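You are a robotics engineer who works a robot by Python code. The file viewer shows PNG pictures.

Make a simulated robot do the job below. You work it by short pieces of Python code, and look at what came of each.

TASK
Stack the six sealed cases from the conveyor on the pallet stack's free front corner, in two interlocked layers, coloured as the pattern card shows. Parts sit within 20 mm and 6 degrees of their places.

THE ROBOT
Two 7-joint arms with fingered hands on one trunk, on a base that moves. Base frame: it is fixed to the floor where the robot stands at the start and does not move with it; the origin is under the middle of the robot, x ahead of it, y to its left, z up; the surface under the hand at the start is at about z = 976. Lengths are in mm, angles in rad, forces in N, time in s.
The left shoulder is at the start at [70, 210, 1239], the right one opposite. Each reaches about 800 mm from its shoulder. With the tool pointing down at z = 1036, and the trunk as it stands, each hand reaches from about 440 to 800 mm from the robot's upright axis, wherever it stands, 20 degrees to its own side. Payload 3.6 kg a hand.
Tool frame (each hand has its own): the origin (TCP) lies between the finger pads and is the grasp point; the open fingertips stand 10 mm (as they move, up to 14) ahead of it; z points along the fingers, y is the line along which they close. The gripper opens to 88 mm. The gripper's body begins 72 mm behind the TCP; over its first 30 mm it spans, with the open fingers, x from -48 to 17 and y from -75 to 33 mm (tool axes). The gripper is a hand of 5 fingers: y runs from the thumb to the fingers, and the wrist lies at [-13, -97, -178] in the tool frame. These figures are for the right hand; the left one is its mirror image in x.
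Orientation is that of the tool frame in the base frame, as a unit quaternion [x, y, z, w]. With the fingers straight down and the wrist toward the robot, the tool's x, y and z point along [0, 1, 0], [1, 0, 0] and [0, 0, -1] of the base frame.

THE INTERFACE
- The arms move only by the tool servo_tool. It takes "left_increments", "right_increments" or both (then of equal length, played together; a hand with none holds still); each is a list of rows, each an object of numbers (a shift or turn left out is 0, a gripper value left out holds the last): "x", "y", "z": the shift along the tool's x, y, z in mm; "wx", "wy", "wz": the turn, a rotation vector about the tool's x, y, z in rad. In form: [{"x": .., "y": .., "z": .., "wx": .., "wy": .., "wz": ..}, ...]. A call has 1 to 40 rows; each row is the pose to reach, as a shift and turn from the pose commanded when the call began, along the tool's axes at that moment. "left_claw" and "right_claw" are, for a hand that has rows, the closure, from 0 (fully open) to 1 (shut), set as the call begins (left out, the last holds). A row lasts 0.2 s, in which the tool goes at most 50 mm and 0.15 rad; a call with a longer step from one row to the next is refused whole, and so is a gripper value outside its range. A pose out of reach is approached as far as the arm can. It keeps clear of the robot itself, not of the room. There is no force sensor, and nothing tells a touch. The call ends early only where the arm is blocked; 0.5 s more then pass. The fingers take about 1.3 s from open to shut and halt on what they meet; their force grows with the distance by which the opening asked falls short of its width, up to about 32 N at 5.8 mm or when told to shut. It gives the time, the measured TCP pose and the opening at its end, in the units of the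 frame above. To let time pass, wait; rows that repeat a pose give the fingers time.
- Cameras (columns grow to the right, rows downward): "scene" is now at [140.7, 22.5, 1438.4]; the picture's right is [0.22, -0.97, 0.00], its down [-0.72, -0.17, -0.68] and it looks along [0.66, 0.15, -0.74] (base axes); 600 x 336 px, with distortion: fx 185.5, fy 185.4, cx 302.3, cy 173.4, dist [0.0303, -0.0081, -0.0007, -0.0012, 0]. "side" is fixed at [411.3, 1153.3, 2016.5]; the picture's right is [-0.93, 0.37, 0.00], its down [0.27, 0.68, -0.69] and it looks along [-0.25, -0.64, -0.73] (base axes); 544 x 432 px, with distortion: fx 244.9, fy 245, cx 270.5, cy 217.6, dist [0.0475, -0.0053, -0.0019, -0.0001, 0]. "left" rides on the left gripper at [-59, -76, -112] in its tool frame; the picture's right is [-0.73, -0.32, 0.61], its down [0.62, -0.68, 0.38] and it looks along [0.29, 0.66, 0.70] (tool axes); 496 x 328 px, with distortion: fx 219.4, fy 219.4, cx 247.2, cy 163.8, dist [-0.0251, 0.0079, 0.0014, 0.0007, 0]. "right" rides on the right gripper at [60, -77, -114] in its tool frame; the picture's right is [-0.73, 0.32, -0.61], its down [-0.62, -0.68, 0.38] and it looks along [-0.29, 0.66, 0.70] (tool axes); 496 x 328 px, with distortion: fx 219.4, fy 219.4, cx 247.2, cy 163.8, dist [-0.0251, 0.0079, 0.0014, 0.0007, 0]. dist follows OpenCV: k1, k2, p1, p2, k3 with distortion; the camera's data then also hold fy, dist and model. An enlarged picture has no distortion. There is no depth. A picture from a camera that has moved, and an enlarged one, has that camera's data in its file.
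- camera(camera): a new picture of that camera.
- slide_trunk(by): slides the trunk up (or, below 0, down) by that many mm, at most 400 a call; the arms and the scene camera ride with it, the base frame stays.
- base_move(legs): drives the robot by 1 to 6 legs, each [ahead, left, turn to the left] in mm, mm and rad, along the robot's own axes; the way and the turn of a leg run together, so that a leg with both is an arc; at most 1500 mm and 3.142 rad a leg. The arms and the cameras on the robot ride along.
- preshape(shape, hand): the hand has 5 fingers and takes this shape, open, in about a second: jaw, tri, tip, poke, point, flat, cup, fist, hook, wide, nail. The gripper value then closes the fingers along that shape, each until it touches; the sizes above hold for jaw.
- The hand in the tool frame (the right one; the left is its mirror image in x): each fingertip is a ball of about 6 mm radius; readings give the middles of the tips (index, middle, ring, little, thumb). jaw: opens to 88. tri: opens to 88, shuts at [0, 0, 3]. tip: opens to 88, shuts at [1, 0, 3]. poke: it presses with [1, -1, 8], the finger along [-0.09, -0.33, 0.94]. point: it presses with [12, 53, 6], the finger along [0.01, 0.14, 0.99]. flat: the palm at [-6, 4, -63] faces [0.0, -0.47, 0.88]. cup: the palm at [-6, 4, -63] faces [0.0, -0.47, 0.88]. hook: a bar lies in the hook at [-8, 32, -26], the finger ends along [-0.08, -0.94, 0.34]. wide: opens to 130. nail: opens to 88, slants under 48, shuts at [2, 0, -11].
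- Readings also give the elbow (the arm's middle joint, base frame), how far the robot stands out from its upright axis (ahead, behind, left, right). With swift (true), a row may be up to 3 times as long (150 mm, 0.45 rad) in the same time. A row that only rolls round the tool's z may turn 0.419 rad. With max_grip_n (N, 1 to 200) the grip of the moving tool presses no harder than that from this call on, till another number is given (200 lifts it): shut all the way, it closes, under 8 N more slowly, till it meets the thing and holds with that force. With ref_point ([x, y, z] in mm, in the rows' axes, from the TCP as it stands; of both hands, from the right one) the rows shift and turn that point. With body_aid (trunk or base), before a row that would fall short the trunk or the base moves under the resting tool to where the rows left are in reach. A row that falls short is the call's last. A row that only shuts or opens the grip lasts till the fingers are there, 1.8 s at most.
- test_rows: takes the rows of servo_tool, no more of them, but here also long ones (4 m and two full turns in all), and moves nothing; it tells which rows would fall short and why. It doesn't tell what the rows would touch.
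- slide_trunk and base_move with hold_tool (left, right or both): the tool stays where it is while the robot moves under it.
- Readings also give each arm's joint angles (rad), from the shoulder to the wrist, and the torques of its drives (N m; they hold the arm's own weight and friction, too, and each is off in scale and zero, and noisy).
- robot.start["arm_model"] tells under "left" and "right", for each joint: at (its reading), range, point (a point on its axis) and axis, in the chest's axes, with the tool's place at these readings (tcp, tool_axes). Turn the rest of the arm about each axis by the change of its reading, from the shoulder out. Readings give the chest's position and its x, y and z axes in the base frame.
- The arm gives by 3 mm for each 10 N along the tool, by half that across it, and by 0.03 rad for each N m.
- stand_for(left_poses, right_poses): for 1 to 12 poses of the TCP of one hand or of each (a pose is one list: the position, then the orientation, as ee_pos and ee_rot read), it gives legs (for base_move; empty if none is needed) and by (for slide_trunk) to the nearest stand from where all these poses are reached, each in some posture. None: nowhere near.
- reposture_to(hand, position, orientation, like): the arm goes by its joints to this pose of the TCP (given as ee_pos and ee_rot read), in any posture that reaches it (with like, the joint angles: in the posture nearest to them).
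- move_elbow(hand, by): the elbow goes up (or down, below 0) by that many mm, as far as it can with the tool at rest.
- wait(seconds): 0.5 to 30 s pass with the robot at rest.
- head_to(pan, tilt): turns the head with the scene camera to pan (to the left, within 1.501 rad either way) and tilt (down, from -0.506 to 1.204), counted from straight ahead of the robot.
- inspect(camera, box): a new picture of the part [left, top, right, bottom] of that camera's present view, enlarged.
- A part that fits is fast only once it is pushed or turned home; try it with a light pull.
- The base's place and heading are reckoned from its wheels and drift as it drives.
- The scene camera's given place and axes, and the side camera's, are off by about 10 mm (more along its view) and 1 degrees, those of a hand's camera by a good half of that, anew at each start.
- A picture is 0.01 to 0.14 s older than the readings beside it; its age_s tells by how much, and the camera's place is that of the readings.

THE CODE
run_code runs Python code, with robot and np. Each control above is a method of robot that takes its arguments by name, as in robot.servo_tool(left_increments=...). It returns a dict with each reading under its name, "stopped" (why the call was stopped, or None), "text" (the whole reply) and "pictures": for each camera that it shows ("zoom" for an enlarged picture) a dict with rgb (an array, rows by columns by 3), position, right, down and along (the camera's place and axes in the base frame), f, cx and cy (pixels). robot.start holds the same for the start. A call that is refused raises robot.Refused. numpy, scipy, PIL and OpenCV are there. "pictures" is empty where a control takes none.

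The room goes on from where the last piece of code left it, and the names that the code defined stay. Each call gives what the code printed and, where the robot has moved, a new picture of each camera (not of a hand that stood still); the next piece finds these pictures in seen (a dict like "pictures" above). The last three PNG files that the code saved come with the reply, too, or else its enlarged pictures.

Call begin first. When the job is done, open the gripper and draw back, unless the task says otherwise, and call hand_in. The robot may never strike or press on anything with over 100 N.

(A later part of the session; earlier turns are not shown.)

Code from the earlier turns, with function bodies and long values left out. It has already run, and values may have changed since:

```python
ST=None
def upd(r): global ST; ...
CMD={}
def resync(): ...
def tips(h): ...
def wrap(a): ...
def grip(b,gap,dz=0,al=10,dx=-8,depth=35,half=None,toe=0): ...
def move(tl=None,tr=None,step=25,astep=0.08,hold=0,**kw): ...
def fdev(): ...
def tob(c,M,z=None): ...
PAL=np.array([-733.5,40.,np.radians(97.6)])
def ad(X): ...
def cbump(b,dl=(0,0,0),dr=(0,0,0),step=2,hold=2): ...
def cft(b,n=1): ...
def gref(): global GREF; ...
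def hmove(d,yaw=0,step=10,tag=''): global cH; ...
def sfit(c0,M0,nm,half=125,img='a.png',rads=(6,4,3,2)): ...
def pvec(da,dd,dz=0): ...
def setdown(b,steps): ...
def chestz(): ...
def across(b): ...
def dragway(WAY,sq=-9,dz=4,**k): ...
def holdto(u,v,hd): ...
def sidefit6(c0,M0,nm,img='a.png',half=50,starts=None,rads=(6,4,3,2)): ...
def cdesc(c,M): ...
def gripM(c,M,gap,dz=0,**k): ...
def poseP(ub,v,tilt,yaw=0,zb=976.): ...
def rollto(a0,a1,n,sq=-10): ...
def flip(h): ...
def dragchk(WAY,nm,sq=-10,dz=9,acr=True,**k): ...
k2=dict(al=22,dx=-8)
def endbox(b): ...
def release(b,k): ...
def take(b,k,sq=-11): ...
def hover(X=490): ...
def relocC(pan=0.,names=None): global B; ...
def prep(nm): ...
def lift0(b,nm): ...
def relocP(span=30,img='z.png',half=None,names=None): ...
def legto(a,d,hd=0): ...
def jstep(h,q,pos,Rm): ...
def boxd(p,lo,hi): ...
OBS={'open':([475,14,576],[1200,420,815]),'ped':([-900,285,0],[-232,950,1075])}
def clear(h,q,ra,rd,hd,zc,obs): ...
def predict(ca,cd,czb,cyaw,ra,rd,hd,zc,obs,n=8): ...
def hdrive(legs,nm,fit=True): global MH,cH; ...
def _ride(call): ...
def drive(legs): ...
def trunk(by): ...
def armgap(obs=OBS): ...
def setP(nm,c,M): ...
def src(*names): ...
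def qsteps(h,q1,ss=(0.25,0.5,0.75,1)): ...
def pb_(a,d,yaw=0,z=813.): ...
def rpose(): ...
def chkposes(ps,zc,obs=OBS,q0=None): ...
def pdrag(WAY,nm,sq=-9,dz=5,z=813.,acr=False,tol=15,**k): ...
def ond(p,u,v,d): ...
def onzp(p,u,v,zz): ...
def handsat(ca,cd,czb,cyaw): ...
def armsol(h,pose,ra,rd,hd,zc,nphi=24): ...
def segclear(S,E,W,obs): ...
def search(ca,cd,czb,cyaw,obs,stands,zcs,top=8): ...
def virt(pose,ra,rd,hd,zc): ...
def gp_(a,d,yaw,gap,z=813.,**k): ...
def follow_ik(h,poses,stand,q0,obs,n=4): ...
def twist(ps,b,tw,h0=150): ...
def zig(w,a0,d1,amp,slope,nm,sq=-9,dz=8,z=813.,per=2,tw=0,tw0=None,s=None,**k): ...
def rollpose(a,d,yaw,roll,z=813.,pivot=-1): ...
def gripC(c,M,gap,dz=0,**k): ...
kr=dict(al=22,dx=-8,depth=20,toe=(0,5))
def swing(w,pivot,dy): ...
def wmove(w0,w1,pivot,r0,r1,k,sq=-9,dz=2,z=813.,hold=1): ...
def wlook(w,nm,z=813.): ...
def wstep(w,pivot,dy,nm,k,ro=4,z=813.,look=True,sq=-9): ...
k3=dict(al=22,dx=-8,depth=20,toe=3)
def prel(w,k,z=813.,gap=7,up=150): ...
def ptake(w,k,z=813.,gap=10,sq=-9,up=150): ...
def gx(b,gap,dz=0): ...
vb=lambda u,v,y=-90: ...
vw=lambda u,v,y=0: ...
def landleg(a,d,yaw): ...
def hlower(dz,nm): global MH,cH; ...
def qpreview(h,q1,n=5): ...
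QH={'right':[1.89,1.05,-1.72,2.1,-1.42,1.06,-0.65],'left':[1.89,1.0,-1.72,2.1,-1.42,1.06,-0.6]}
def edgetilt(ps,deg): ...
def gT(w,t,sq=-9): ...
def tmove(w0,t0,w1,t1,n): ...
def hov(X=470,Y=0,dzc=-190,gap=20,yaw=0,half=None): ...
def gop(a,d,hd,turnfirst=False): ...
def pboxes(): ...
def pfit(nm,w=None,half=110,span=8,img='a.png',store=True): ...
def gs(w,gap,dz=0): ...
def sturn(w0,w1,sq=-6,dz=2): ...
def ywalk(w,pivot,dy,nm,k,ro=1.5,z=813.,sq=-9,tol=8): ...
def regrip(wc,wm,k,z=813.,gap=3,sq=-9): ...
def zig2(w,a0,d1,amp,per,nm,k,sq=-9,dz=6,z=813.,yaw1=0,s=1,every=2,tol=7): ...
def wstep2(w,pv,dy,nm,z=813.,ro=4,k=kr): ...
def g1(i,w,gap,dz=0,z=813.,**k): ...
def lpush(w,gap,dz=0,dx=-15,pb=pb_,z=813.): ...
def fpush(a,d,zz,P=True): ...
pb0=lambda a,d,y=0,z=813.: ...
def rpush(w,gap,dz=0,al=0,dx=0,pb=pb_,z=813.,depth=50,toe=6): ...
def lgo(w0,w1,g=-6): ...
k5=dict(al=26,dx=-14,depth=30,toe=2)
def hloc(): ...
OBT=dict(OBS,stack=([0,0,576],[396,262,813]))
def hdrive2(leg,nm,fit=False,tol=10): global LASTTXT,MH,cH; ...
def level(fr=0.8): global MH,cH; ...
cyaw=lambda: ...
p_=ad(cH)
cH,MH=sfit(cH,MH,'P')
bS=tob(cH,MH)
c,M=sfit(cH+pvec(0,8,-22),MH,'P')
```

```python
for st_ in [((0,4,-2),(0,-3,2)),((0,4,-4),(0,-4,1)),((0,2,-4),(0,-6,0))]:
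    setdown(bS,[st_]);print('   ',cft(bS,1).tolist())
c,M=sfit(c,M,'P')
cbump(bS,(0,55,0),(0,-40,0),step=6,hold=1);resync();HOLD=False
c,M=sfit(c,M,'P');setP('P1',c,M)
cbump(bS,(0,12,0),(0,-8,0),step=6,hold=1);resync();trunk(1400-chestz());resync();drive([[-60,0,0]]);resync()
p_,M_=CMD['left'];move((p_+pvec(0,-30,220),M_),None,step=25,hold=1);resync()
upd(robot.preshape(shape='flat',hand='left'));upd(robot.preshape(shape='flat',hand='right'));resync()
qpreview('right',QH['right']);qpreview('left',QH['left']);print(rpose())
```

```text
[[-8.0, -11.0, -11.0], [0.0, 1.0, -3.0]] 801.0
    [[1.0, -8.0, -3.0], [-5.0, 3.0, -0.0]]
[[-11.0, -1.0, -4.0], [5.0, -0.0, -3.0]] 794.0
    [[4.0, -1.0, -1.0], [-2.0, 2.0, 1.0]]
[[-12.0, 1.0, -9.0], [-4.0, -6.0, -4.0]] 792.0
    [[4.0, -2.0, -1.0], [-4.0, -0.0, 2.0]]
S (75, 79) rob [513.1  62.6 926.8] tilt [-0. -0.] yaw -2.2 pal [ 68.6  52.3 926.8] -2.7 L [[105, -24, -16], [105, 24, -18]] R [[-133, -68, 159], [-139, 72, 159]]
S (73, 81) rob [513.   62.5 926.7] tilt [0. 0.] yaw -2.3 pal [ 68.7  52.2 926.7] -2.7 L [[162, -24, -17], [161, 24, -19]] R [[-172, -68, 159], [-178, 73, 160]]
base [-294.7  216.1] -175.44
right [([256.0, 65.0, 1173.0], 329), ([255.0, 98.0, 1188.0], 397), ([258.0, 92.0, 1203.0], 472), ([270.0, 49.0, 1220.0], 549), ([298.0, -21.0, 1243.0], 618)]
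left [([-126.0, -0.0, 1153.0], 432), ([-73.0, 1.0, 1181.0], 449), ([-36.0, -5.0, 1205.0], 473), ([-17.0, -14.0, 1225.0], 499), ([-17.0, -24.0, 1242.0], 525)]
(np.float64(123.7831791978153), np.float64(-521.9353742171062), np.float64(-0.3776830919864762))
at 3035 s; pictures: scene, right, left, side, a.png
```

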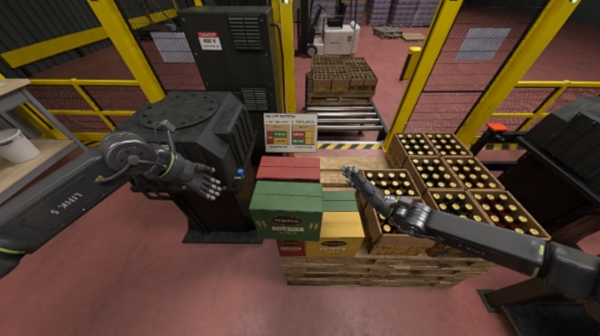

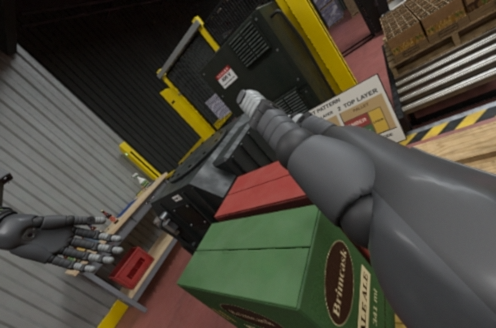

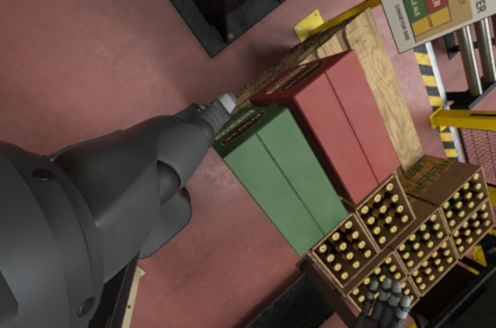

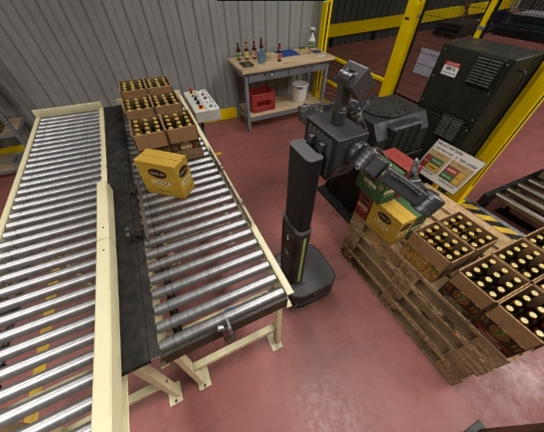

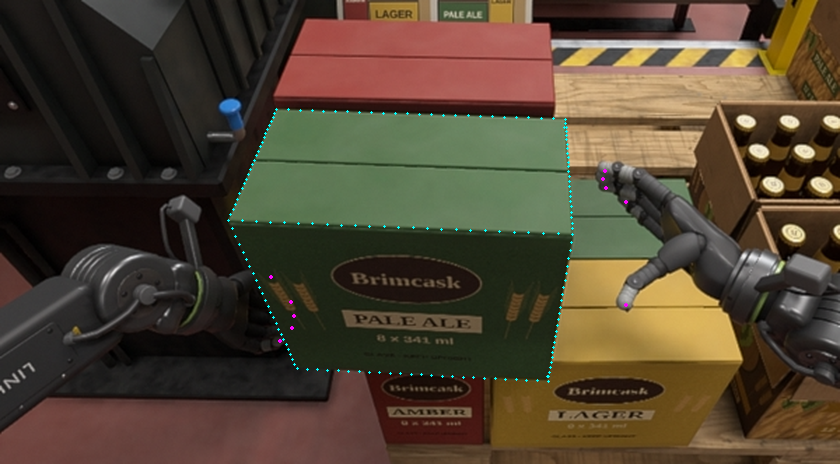

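```python
qsteps('left',QH['left'],(0.5,1));qsteps('right',QH['right'],(0.35,0.7,1));hover(470);resync()
gop(70,-385,0);relocP(span=15,half=110,names=['A1','L1']);print(rpose())
for n_ in ('A1','L1','P1','A2'): pfit(n_,half=120)
```

```text
left [1.299, 1.063, -1.157, 2.058, -1.546, 1.157, -0.71] [ 492.  117. 1276.]
left [1.922, 0.997, -1.754, 2.11, -1.415, 1.045, -0.592] [ 472.   92. 1303.]
right [1.215, 1.068, -1.534, 1.927, -1.99, 0.147, -1.173] [ 544. -103. 1223.]
right [1.515, 1.061, -1.564, 2.026, -1.707, 0.67, -0.89] [ 530. -100. 1274.]
right [1.857, 1.059, -1.679, 2.107, -1.428, 1.077, -0.649] [ 476. -117. 1313.]
base [-423.7  153.1] -175.15
reloc (46, 49) [-0.   1.   0.3]
(np.float64(73.11637284074334), np.float64(-387.97430475298927), np.float64(-0.28976410564837335))
U A1 (20, 23) [ 65.3 133.3 -90.1]
U L1 (48, 49) [267.   67.2   0.7]
U P1 (76, 80) [69.2 51.5 -2.7]
U A2 (53, 57) [ 66.8 200.3  -1.8]
at 3047 s; pictures: scene, right, left, side, z.png, a.png
```

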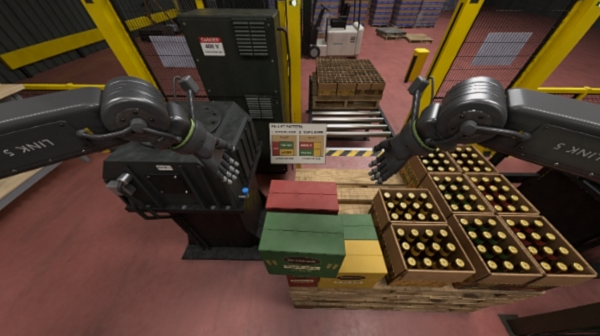

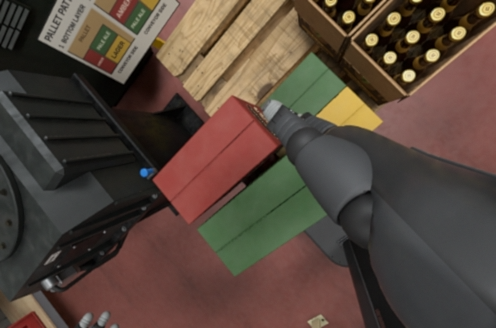

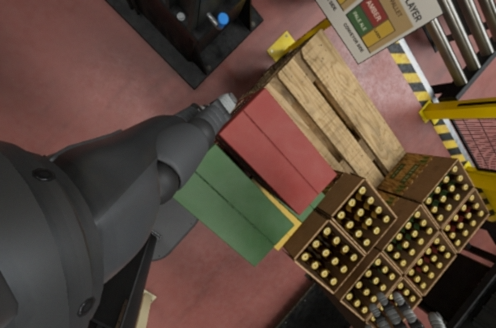

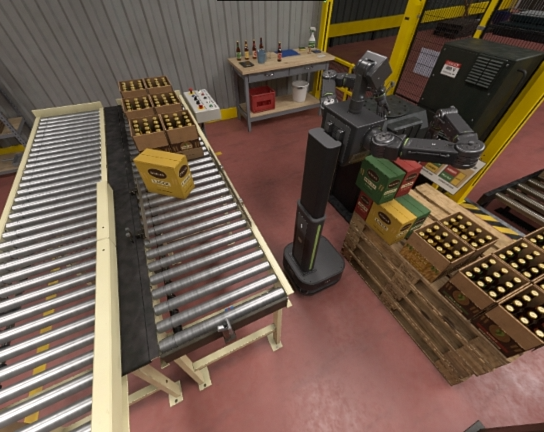

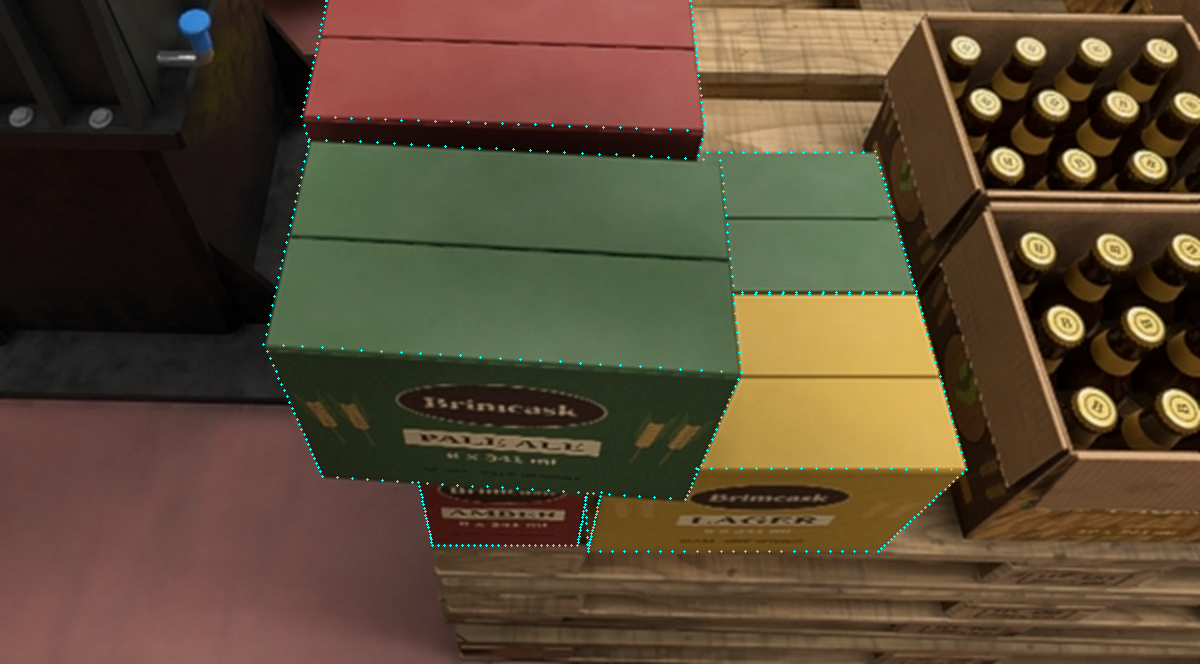

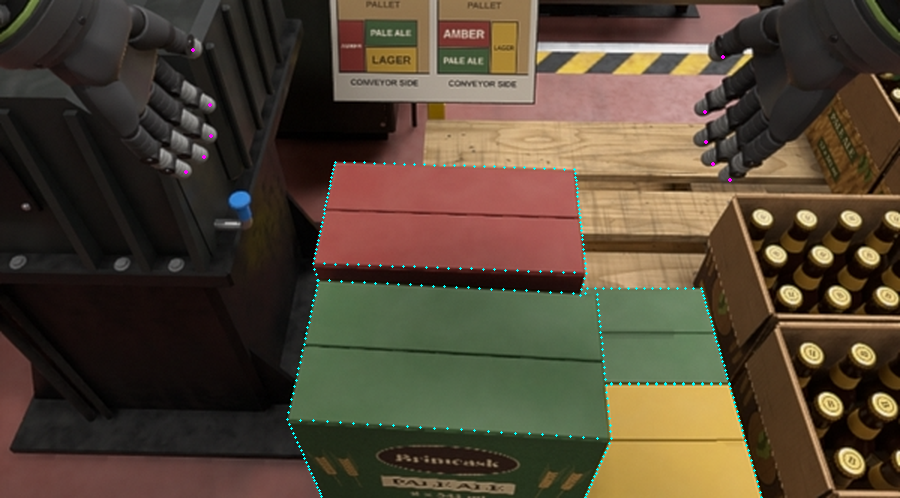

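```python
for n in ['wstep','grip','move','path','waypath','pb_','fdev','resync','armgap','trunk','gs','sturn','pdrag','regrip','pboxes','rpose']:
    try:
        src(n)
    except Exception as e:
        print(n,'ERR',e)
print(kr,k2,k5,rpose(),chestz())
```

```text
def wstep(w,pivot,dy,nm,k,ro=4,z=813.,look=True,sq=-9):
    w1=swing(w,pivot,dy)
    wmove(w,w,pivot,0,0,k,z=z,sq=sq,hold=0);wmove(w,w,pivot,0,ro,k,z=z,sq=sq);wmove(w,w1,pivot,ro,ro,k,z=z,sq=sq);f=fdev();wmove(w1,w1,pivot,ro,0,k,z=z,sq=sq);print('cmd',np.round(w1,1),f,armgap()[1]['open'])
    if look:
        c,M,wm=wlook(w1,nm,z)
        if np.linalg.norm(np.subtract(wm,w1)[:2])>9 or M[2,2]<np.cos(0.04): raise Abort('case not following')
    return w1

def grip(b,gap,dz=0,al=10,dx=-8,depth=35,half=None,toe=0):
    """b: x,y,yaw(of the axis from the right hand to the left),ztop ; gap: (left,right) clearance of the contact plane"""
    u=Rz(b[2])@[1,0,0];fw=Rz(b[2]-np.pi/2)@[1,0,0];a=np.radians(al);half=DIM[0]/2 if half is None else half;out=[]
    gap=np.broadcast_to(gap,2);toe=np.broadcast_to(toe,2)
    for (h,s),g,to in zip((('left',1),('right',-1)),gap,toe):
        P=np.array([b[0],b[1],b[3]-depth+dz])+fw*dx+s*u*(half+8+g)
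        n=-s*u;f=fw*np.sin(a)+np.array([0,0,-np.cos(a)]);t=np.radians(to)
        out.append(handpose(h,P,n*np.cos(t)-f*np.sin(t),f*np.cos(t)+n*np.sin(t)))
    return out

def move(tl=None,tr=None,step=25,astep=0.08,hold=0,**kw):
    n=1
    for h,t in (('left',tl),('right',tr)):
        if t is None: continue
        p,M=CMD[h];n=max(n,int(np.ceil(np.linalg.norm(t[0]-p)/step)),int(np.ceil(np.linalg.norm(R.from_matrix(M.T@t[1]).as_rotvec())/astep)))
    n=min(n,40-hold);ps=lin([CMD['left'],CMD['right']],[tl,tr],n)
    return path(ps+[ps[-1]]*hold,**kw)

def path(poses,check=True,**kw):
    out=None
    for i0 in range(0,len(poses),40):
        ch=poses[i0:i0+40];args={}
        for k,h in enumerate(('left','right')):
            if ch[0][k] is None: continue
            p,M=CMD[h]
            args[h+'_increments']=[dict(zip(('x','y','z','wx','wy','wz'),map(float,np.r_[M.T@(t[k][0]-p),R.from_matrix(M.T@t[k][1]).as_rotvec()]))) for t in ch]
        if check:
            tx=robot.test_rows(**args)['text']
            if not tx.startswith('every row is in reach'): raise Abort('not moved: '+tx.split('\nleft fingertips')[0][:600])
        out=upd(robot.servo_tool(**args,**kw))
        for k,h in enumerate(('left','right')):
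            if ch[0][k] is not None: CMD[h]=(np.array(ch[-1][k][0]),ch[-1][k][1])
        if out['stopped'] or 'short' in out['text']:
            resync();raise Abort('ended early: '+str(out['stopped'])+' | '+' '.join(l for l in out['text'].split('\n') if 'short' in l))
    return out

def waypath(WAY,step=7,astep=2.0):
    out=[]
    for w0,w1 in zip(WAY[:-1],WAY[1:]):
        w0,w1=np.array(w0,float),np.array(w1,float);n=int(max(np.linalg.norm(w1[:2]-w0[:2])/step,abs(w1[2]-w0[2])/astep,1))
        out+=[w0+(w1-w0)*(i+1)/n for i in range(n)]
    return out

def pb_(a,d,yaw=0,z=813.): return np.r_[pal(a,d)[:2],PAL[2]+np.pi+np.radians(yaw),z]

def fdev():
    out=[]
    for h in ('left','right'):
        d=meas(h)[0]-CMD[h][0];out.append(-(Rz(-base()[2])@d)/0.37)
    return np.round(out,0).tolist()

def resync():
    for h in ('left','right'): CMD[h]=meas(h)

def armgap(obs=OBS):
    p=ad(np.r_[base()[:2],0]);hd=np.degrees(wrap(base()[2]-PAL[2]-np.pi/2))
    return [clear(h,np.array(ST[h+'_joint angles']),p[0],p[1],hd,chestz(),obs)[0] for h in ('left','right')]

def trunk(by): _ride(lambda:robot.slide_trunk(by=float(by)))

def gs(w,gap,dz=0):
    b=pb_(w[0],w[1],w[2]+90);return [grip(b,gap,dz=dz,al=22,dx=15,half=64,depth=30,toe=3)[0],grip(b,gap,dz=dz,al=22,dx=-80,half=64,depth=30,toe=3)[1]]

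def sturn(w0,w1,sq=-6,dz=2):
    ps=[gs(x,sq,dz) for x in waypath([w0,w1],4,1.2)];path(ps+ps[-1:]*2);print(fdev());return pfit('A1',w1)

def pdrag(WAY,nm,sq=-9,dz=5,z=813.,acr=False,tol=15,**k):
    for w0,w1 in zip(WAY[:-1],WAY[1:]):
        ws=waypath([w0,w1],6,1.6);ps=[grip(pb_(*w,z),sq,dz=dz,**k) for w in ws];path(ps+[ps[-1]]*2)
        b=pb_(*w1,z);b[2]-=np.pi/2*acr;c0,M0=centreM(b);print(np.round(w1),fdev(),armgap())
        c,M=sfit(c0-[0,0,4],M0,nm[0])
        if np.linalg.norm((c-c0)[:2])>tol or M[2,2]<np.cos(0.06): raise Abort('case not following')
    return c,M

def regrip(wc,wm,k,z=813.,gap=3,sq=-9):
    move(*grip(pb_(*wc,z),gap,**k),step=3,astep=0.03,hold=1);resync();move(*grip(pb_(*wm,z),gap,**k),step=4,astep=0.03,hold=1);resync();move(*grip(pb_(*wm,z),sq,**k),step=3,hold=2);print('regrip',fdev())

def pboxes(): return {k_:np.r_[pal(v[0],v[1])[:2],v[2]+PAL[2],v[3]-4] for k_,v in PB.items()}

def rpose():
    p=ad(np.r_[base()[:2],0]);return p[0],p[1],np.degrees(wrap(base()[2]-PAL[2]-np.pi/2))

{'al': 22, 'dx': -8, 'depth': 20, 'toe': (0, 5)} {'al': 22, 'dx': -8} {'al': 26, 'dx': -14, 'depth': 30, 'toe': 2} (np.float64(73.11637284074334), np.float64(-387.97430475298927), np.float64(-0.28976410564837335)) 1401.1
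at 3047 s; pictures: none, as the robot has not moved
```

```python
from PIL import Image
p=robot.camera(camera='scene')['pictures']['scene']; Image.fromarray(p['rgb']).resize((1200,672)).save('s.png')
p=robot.camera(camera='side')['pictures']['side']; Image.fromarray(p['rgb']).resize((1088,864)).save('t.png')
```

```text
at 3047 s; pictures: s.png, t.png
```

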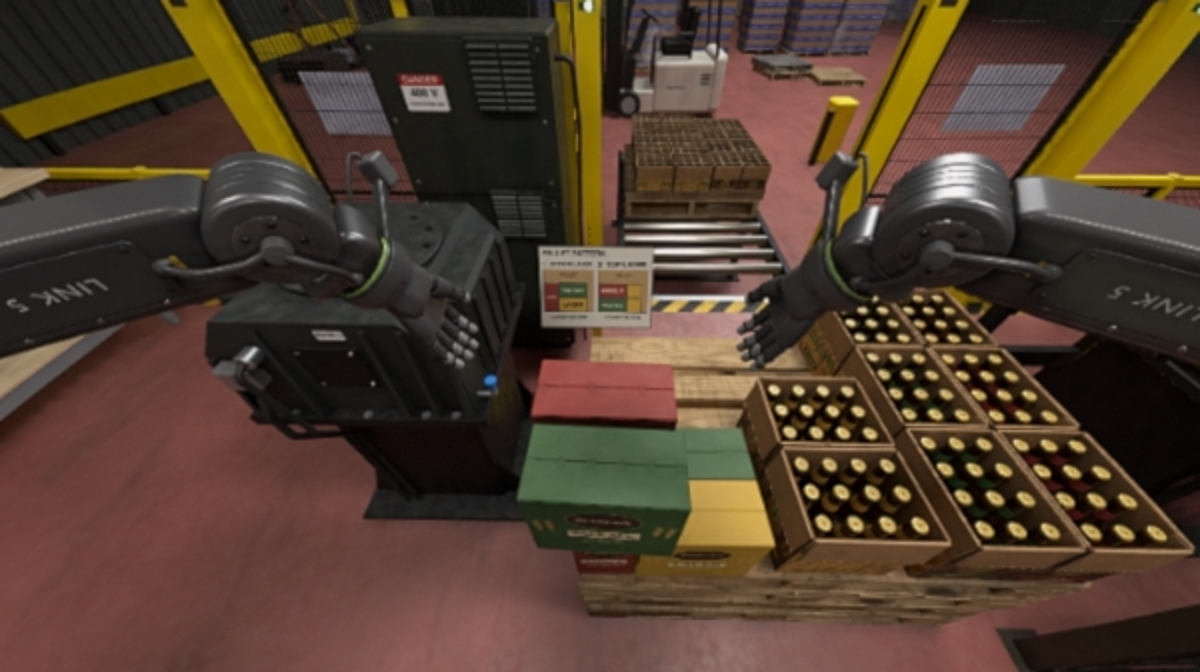

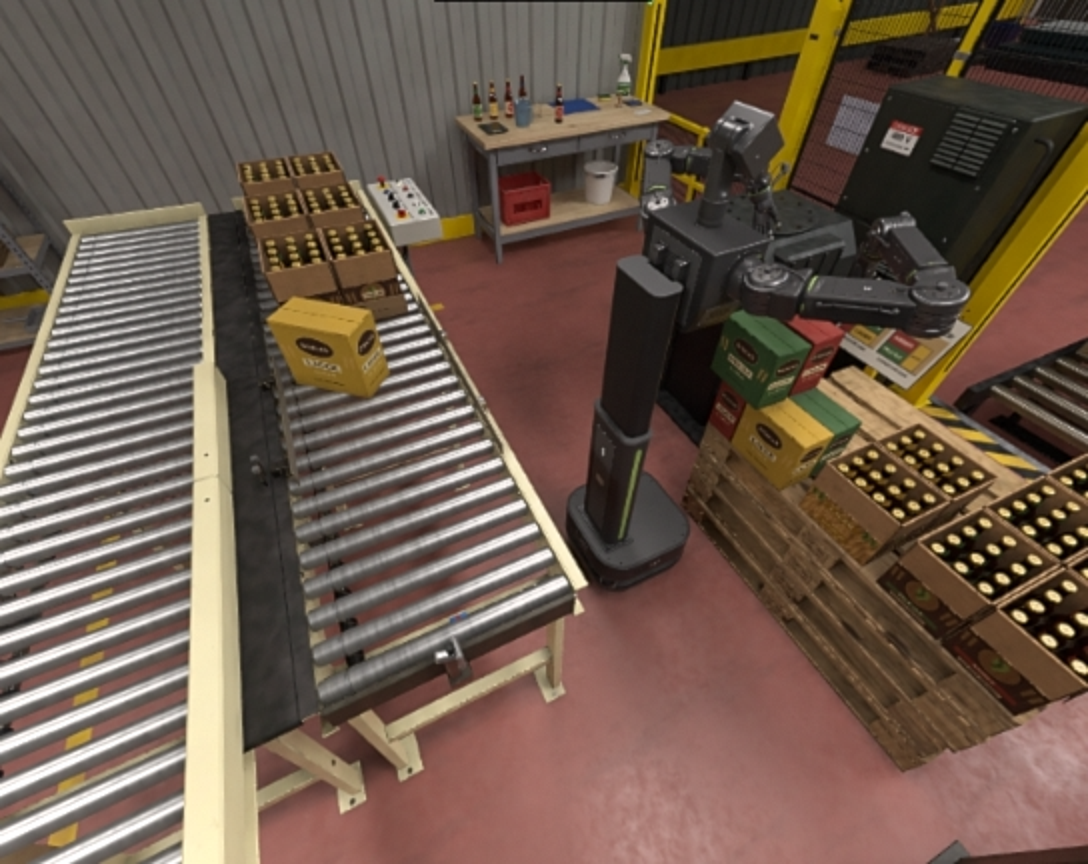

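```python
z=robot.inspect(camera='scene',box=[262,115,334,170])['pictures']['zoom'];Image.fromarray(z['rgb']).save('a.png')
z=robot.inspect(camera='scene',box=[240,165,420,320])['pictures']['zoom'];Image.fromarray(z['rgb']).save('b.png')
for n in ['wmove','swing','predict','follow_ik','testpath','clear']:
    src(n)
print(OBS,OBT)
```

```text
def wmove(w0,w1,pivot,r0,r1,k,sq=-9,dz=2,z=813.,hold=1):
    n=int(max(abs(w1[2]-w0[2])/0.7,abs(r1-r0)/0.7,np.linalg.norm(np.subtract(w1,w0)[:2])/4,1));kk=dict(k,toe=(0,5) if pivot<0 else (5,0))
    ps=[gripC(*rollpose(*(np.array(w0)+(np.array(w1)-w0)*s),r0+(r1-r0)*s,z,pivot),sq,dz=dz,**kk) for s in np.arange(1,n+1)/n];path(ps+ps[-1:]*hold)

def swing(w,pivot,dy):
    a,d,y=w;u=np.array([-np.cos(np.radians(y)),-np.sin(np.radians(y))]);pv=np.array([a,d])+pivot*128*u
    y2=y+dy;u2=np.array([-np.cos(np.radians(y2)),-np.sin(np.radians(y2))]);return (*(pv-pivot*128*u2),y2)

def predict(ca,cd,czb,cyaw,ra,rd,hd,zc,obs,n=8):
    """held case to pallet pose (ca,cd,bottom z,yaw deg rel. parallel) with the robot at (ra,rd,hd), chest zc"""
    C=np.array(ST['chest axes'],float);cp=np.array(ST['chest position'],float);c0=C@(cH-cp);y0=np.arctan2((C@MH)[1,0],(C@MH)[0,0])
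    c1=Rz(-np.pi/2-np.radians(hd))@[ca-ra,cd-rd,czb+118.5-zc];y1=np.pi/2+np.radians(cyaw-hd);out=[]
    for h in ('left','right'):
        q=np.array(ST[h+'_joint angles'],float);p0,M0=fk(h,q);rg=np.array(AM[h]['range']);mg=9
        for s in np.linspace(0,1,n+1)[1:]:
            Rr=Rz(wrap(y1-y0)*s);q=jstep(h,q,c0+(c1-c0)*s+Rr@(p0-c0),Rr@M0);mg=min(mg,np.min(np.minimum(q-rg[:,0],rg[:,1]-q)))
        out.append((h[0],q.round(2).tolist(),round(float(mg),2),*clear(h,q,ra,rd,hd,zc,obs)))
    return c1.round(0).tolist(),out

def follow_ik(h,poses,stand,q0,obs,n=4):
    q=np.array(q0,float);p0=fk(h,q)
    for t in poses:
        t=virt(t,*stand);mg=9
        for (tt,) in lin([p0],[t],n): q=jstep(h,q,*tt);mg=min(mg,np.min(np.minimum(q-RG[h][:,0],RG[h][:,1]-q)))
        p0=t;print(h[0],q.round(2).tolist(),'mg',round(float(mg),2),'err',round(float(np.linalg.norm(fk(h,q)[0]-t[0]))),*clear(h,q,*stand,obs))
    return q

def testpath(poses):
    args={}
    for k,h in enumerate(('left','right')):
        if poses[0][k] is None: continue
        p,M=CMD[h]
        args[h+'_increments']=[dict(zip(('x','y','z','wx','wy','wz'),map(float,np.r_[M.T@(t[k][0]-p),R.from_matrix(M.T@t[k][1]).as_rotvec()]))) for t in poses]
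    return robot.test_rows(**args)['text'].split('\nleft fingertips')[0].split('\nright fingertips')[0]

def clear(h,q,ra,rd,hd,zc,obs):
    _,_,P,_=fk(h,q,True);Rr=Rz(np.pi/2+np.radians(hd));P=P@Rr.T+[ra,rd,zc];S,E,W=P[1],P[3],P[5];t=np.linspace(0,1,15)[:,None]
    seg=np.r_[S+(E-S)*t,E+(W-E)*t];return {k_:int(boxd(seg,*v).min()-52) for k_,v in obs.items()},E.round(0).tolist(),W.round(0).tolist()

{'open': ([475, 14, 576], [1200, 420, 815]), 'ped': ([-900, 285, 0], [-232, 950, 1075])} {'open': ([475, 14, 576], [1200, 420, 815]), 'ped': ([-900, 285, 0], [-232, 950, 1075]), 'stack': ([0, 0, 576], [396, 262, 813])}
at 3047 s; pictures: a.png, b.png
```

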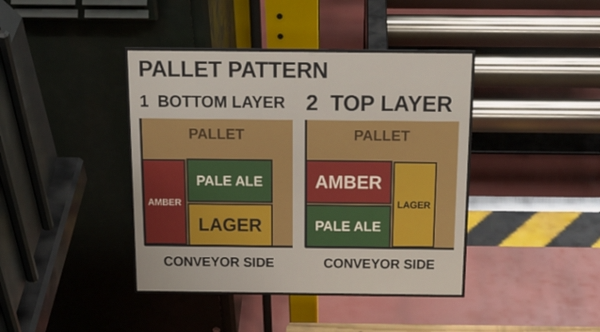

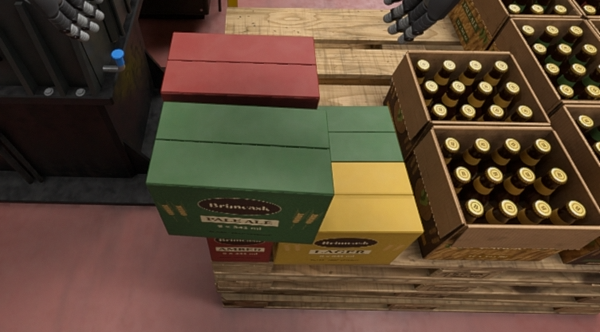

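```python
print(np.round([np.r_[ad(t)] for t in tips('left')]),np.round([np.r_[ad(t)] for t in tips('right')]))
for h,i in (('left',0),('right',1)):
    for w,rd in (((66.8,200.3,-1.8),-345),((69.2,51.5,-2.7),-400)):
        ps=[grip(pb_(*w,1050),10,dz=dz,**k3)[i] for dz in (120,0)]
        follow_ik(h,ps,(66,rd,0,1270),ST[h+'_joint angles'],OBS)
```

```text
[[-102.  128. 1264.]
 [-102.  114. 1247.]
 [-101.   94. 1247.]
 [-103.   68. 1261.]
 [-104.  135. 1307.]] [[ 246.  127. 1261.]
 [ 247.  113. 1246.]
 [ 246.   92. 1246.]
 [ 248.   67. 1258.]
 [ 247.  134. 1305.]]
l [1.48, 1.41, -1.9, 0.19, -0.92, 0.59, -1.24] mg 0.16 err 146 {'open': 768, 'ped': 393} [-440.0, -202.0, 1255.0] [-724.0, -129.0, 1239.0]
l [0.95, 1.34, -1.76, 0.19, -0.52, 0.45, -1.31] mg 0.16 err 164 {'open': 768, 'ped': 368} [-435.0, -201.0, 1210.0] [-712.0, -129.0, 1152.0]
l [1.57, 1.29, -1.82, 0.19, -1.07, 0.79, -1.19] mg 0.16 err 56 {'open': 789, 'ped': 386} [-429.0, -221.0, 1264.0] [-702.0, -114.0, 1257.0]
l [1.03, 1.24, -1.4, 0.19, -0.99, 0.62, -1.23] mg 0.16 err 69 {'open': 789, 'ped': 355} [-423.0, -221.0, 1209.0] [-689.0, -115.0, 1151.0]
r [1.43, -1.1, -1.7, 0.19, -1.52, 0.35, -1.49] mg -0.69 err 592 {'open': 523, 'ped': 324} [-8.0, -165.0, 1251.0] [-279.0, -57.0, 1232.0]
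r [1.24, -1.08, -1.84, 0.19, -1.61, 0.32, -1.49] mg -0.69 err 608 {'open': 523, 'ped': 309} [-5.0, -166.0, 1224.0] [-275.0, -61.0, 1180.0]
r [1.42, -0.99, -1.47, 0.19, -1.64, 0.42, -1.67] mg -0.59 err 486 {'open': 552, 'ped': 324} [5.0, -191.0, 1252.0] [-254.0, -56.0, 1234.0]
r [1.22, -0.98, -1.5, 0.19, -1.82, 0.4, -1.69] mg -0.59 err 503 {'open': 550, 'ped': 307} [8.0, -193.0, 1222.0] [-249.0, -60.0, 1176.0]
at 3047 s; pictures: none, as the robot has not moved
```

```python
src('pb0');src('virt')
for h,i in (('left',0),('right',1)):
    for w,rd in (((66.8,200.3,-1.8),-345),((69.2,51.5,-2.7),-400)):
        ps=[grip(pb0(*w,1050),10,dz=dz,**k3)[i] for dz in (120,0)]
        follow_ik(h,ps,(66,rd,0,1270),ST[h+'_joint angles'],OBS)
```

```text
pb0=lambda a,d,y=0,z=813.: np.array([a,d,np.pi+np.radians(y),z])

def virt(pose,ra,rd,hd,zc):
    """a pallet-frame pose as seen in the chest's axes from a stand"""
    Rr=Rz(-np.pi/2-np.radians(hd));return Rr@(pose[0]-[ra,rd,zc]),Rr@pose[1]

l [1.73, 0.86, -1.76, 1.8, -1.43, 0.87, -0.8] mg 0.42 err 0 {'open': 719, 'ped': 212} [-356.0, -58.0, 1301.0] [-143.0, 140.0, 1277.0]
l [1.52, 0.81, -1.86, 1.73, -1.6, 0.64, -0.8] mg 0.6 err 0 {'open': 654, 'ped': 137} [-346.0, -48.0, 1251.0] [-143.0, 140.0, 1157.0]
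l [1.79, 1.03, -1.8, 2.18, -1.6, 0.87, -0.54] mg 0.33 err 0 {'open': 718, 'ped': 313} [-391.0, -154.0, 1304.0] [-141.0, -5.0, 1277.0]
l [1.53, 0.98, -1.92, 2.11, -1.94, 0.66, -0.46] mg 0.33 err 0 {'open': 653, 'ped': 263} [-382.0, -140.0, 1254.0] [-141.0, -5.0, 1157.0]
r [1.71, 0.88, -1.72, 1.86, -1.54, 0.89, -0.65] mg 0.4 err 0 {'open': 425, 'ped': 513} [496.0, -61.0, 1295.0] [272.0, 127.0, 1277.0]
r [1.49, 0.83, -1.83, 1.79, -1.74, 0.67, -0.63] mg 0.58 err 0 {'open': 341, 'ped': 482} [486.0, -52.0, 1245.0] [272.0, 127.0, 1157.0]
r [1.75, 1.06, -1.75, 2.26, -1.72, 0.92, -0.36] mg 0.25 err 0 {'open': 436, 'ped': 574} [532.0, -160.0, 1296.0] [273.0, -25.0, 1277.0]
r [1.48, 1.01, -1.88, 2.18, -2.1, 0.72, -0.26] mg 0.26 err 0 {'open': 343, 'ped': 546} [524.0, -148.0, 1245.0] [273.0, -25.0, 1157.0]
at 3047 s; pictures: none, as the robot has not moved
```

```python
gop(66,-352,0);trunk(1275-chestz());print(rpose(),chestz());relocP();print(rpose())
wA=pfit('A2');wP=pfit('P1',img='b.png')
print(np.round([np.r_[ad(t)] for t in tips('left')]))
```

```text
base [-461.8  141.6] -174.41
(np.float64(65.07364649716895), np.float64(-348.9977149462556), np.float64(0.45508102802169115)) 1274.5
reloc (95, 122) [-0.  0. -0.]
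(np.float64(65.09658775935345), np.float64(-348.9526189748227), np.float64(0.4674929823793268))
U A2 (44, 48) [ 67.1 200.5  -1.6]
U P1 (75, 80) [69.1 51.7 -2.7]
[[-114.  161. 1138.]
 [-114.  147. 1121.]
 [-113.  127. 1121.]
 [-114.  101. 1135.]
 [-116.  168. 1181.]]
at 3053 s; pictures: scene, right, left, side, z.png, a.png, b.png
```

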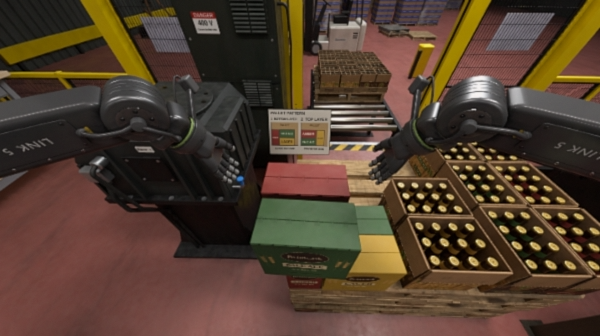

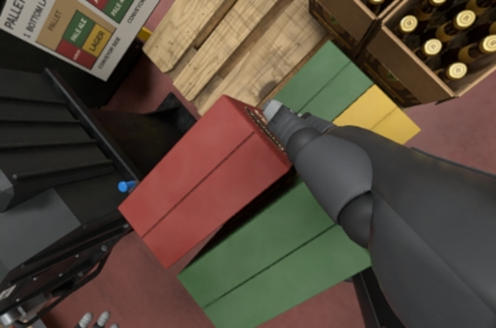

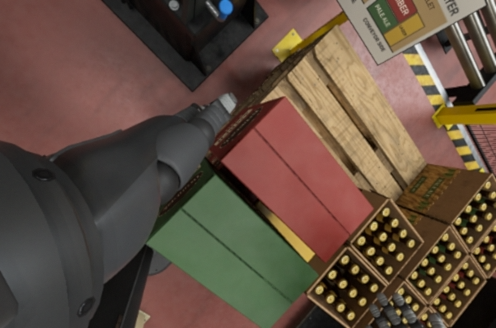

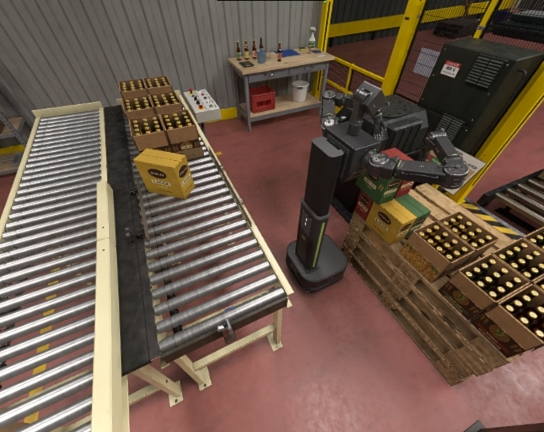

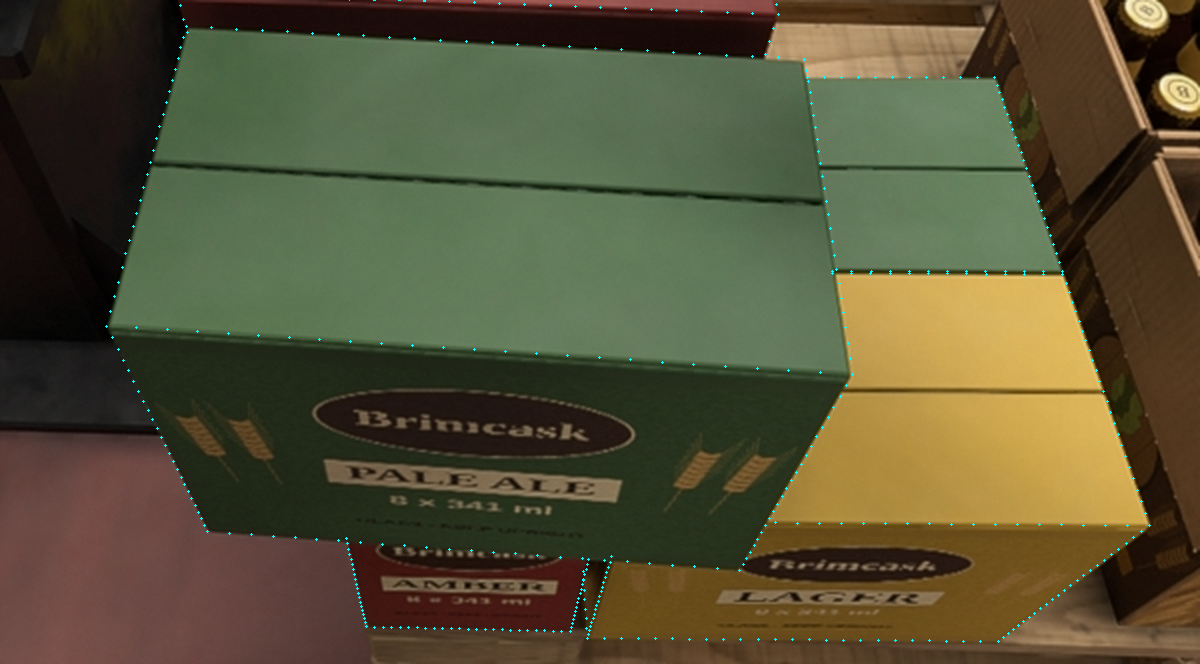

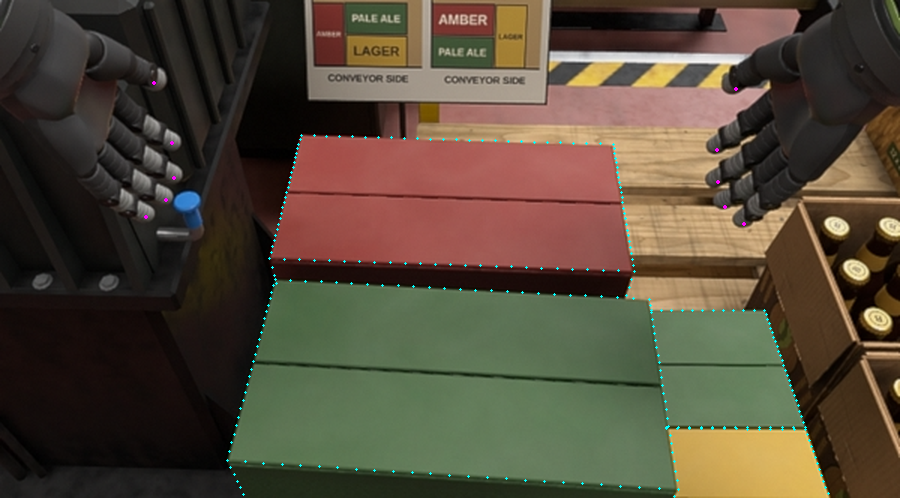

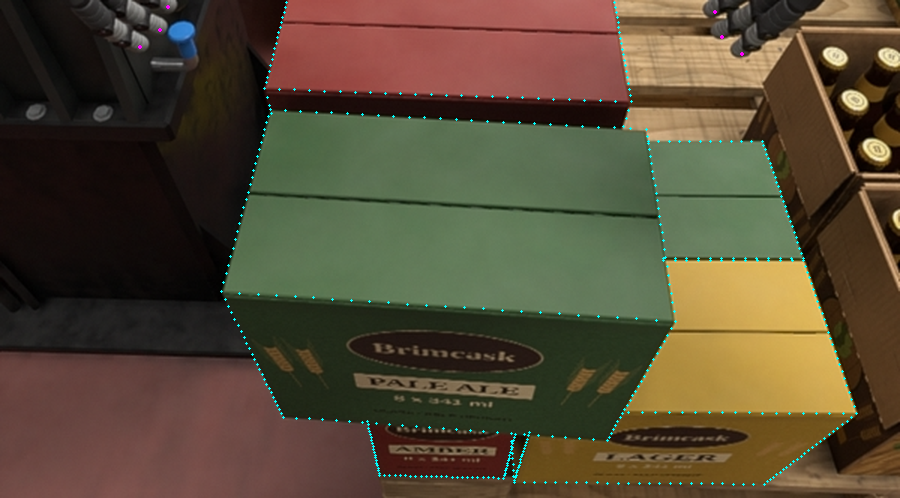

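```python
ptake(wA,k3,z=1050.,up=90)
w=wstep2(wA,-1,1.7,'A2',z=1050.,ro=3)
print(w,fdev())
```

```text
down [[1.0, 3.0, -3.0], [2.0, 2.0, -0.0]] [{'open': 655, 'ped': 144}, {'open': 343, 'ped': 486}]
squeeze [[-4.0, -18.0, -1.0], [-1.0, 24.0, 4.0]]
cmd [ 67.1 196.7   0.1] [[-7.0, -31.0, 10.0], [-4.0, 21.0, 10.0]] 347
U A2 (45, 55) [ 66.6 198.   -0.4]
(np.float64(67.09894412565008), np.float64(196.67723288449352), np.float64(0.14617709681134428)) [[-5.0, -17.0, -2.0], [-6.0, 30.0, 10.0]]
at 3066 s; pictures: scene, right, left, side, a.png
```

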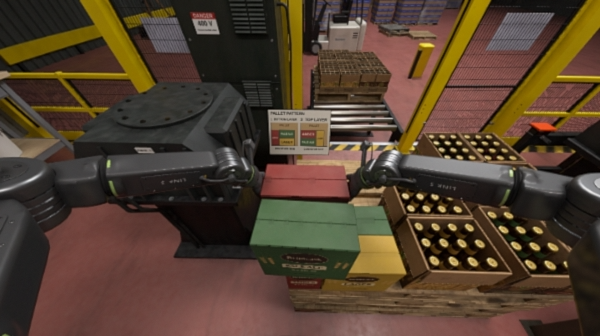

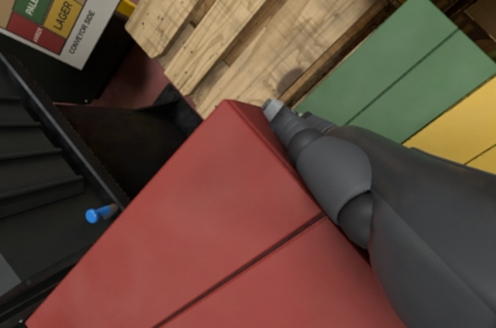

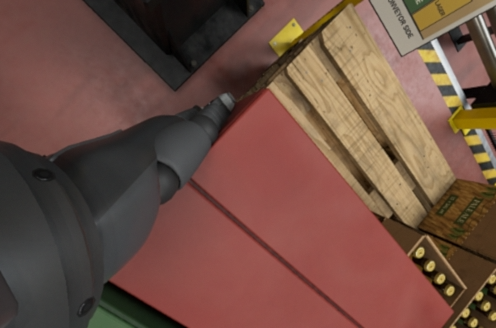

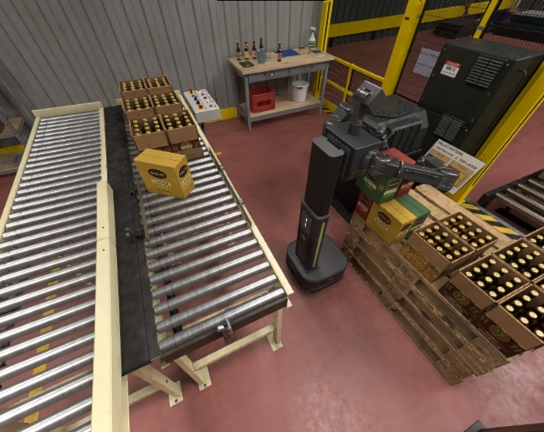

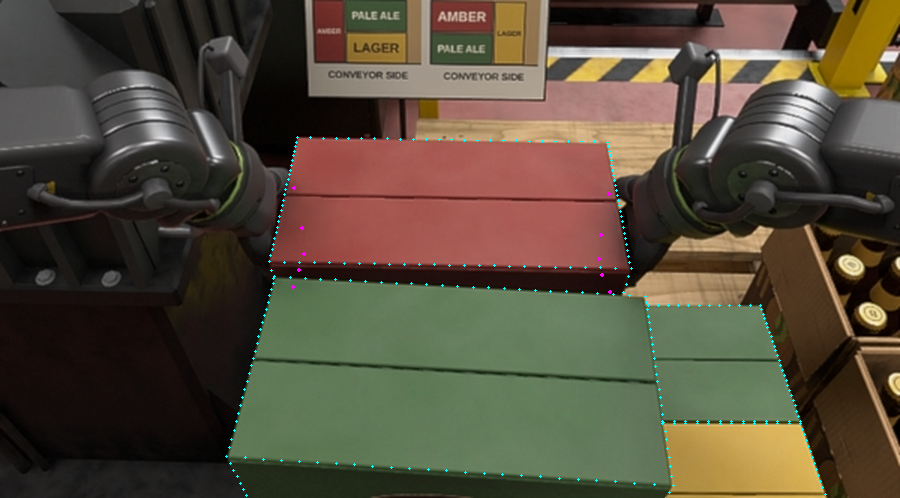

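```python
prel(w,k3,z=1050.,up=130)
move(*grip(pb_(66,150,0,1050),25,dz=135,**k3),step=20,hold=1);resync()
gop(68,-405,0);relocP();print(rpose());wA=pfit('A2');wP=pfit('P1',img='b.png')
ptake(wP,k3,z=1050.,up=130)
```

```text
base [-402.   151.3] -174.92
reloc (109, 124) [-0.3 -0.4  0.1]
(np.float64(69.06545905031177), np.float64(-409.0376921715459), np.float64(-0.13169667951632827))
U A2 (42, 47) [ 66.6 198.2  -0.5]
U P1 (80, 80) [69.  51.9 -2.7]
down [[-1.0, 5.0, -3.0], [-1.0, -3.0, -2.0]] [{'open': 651, 'ped': 271}, {'open': 345, 'ped': 551}]
squeeze [[-0.0, -21.0, 6.0], [-3.0, 29.0, -4.0]]
at 3080 s; pictures: scene, right, left, side, z.png, a.png, b.png
```

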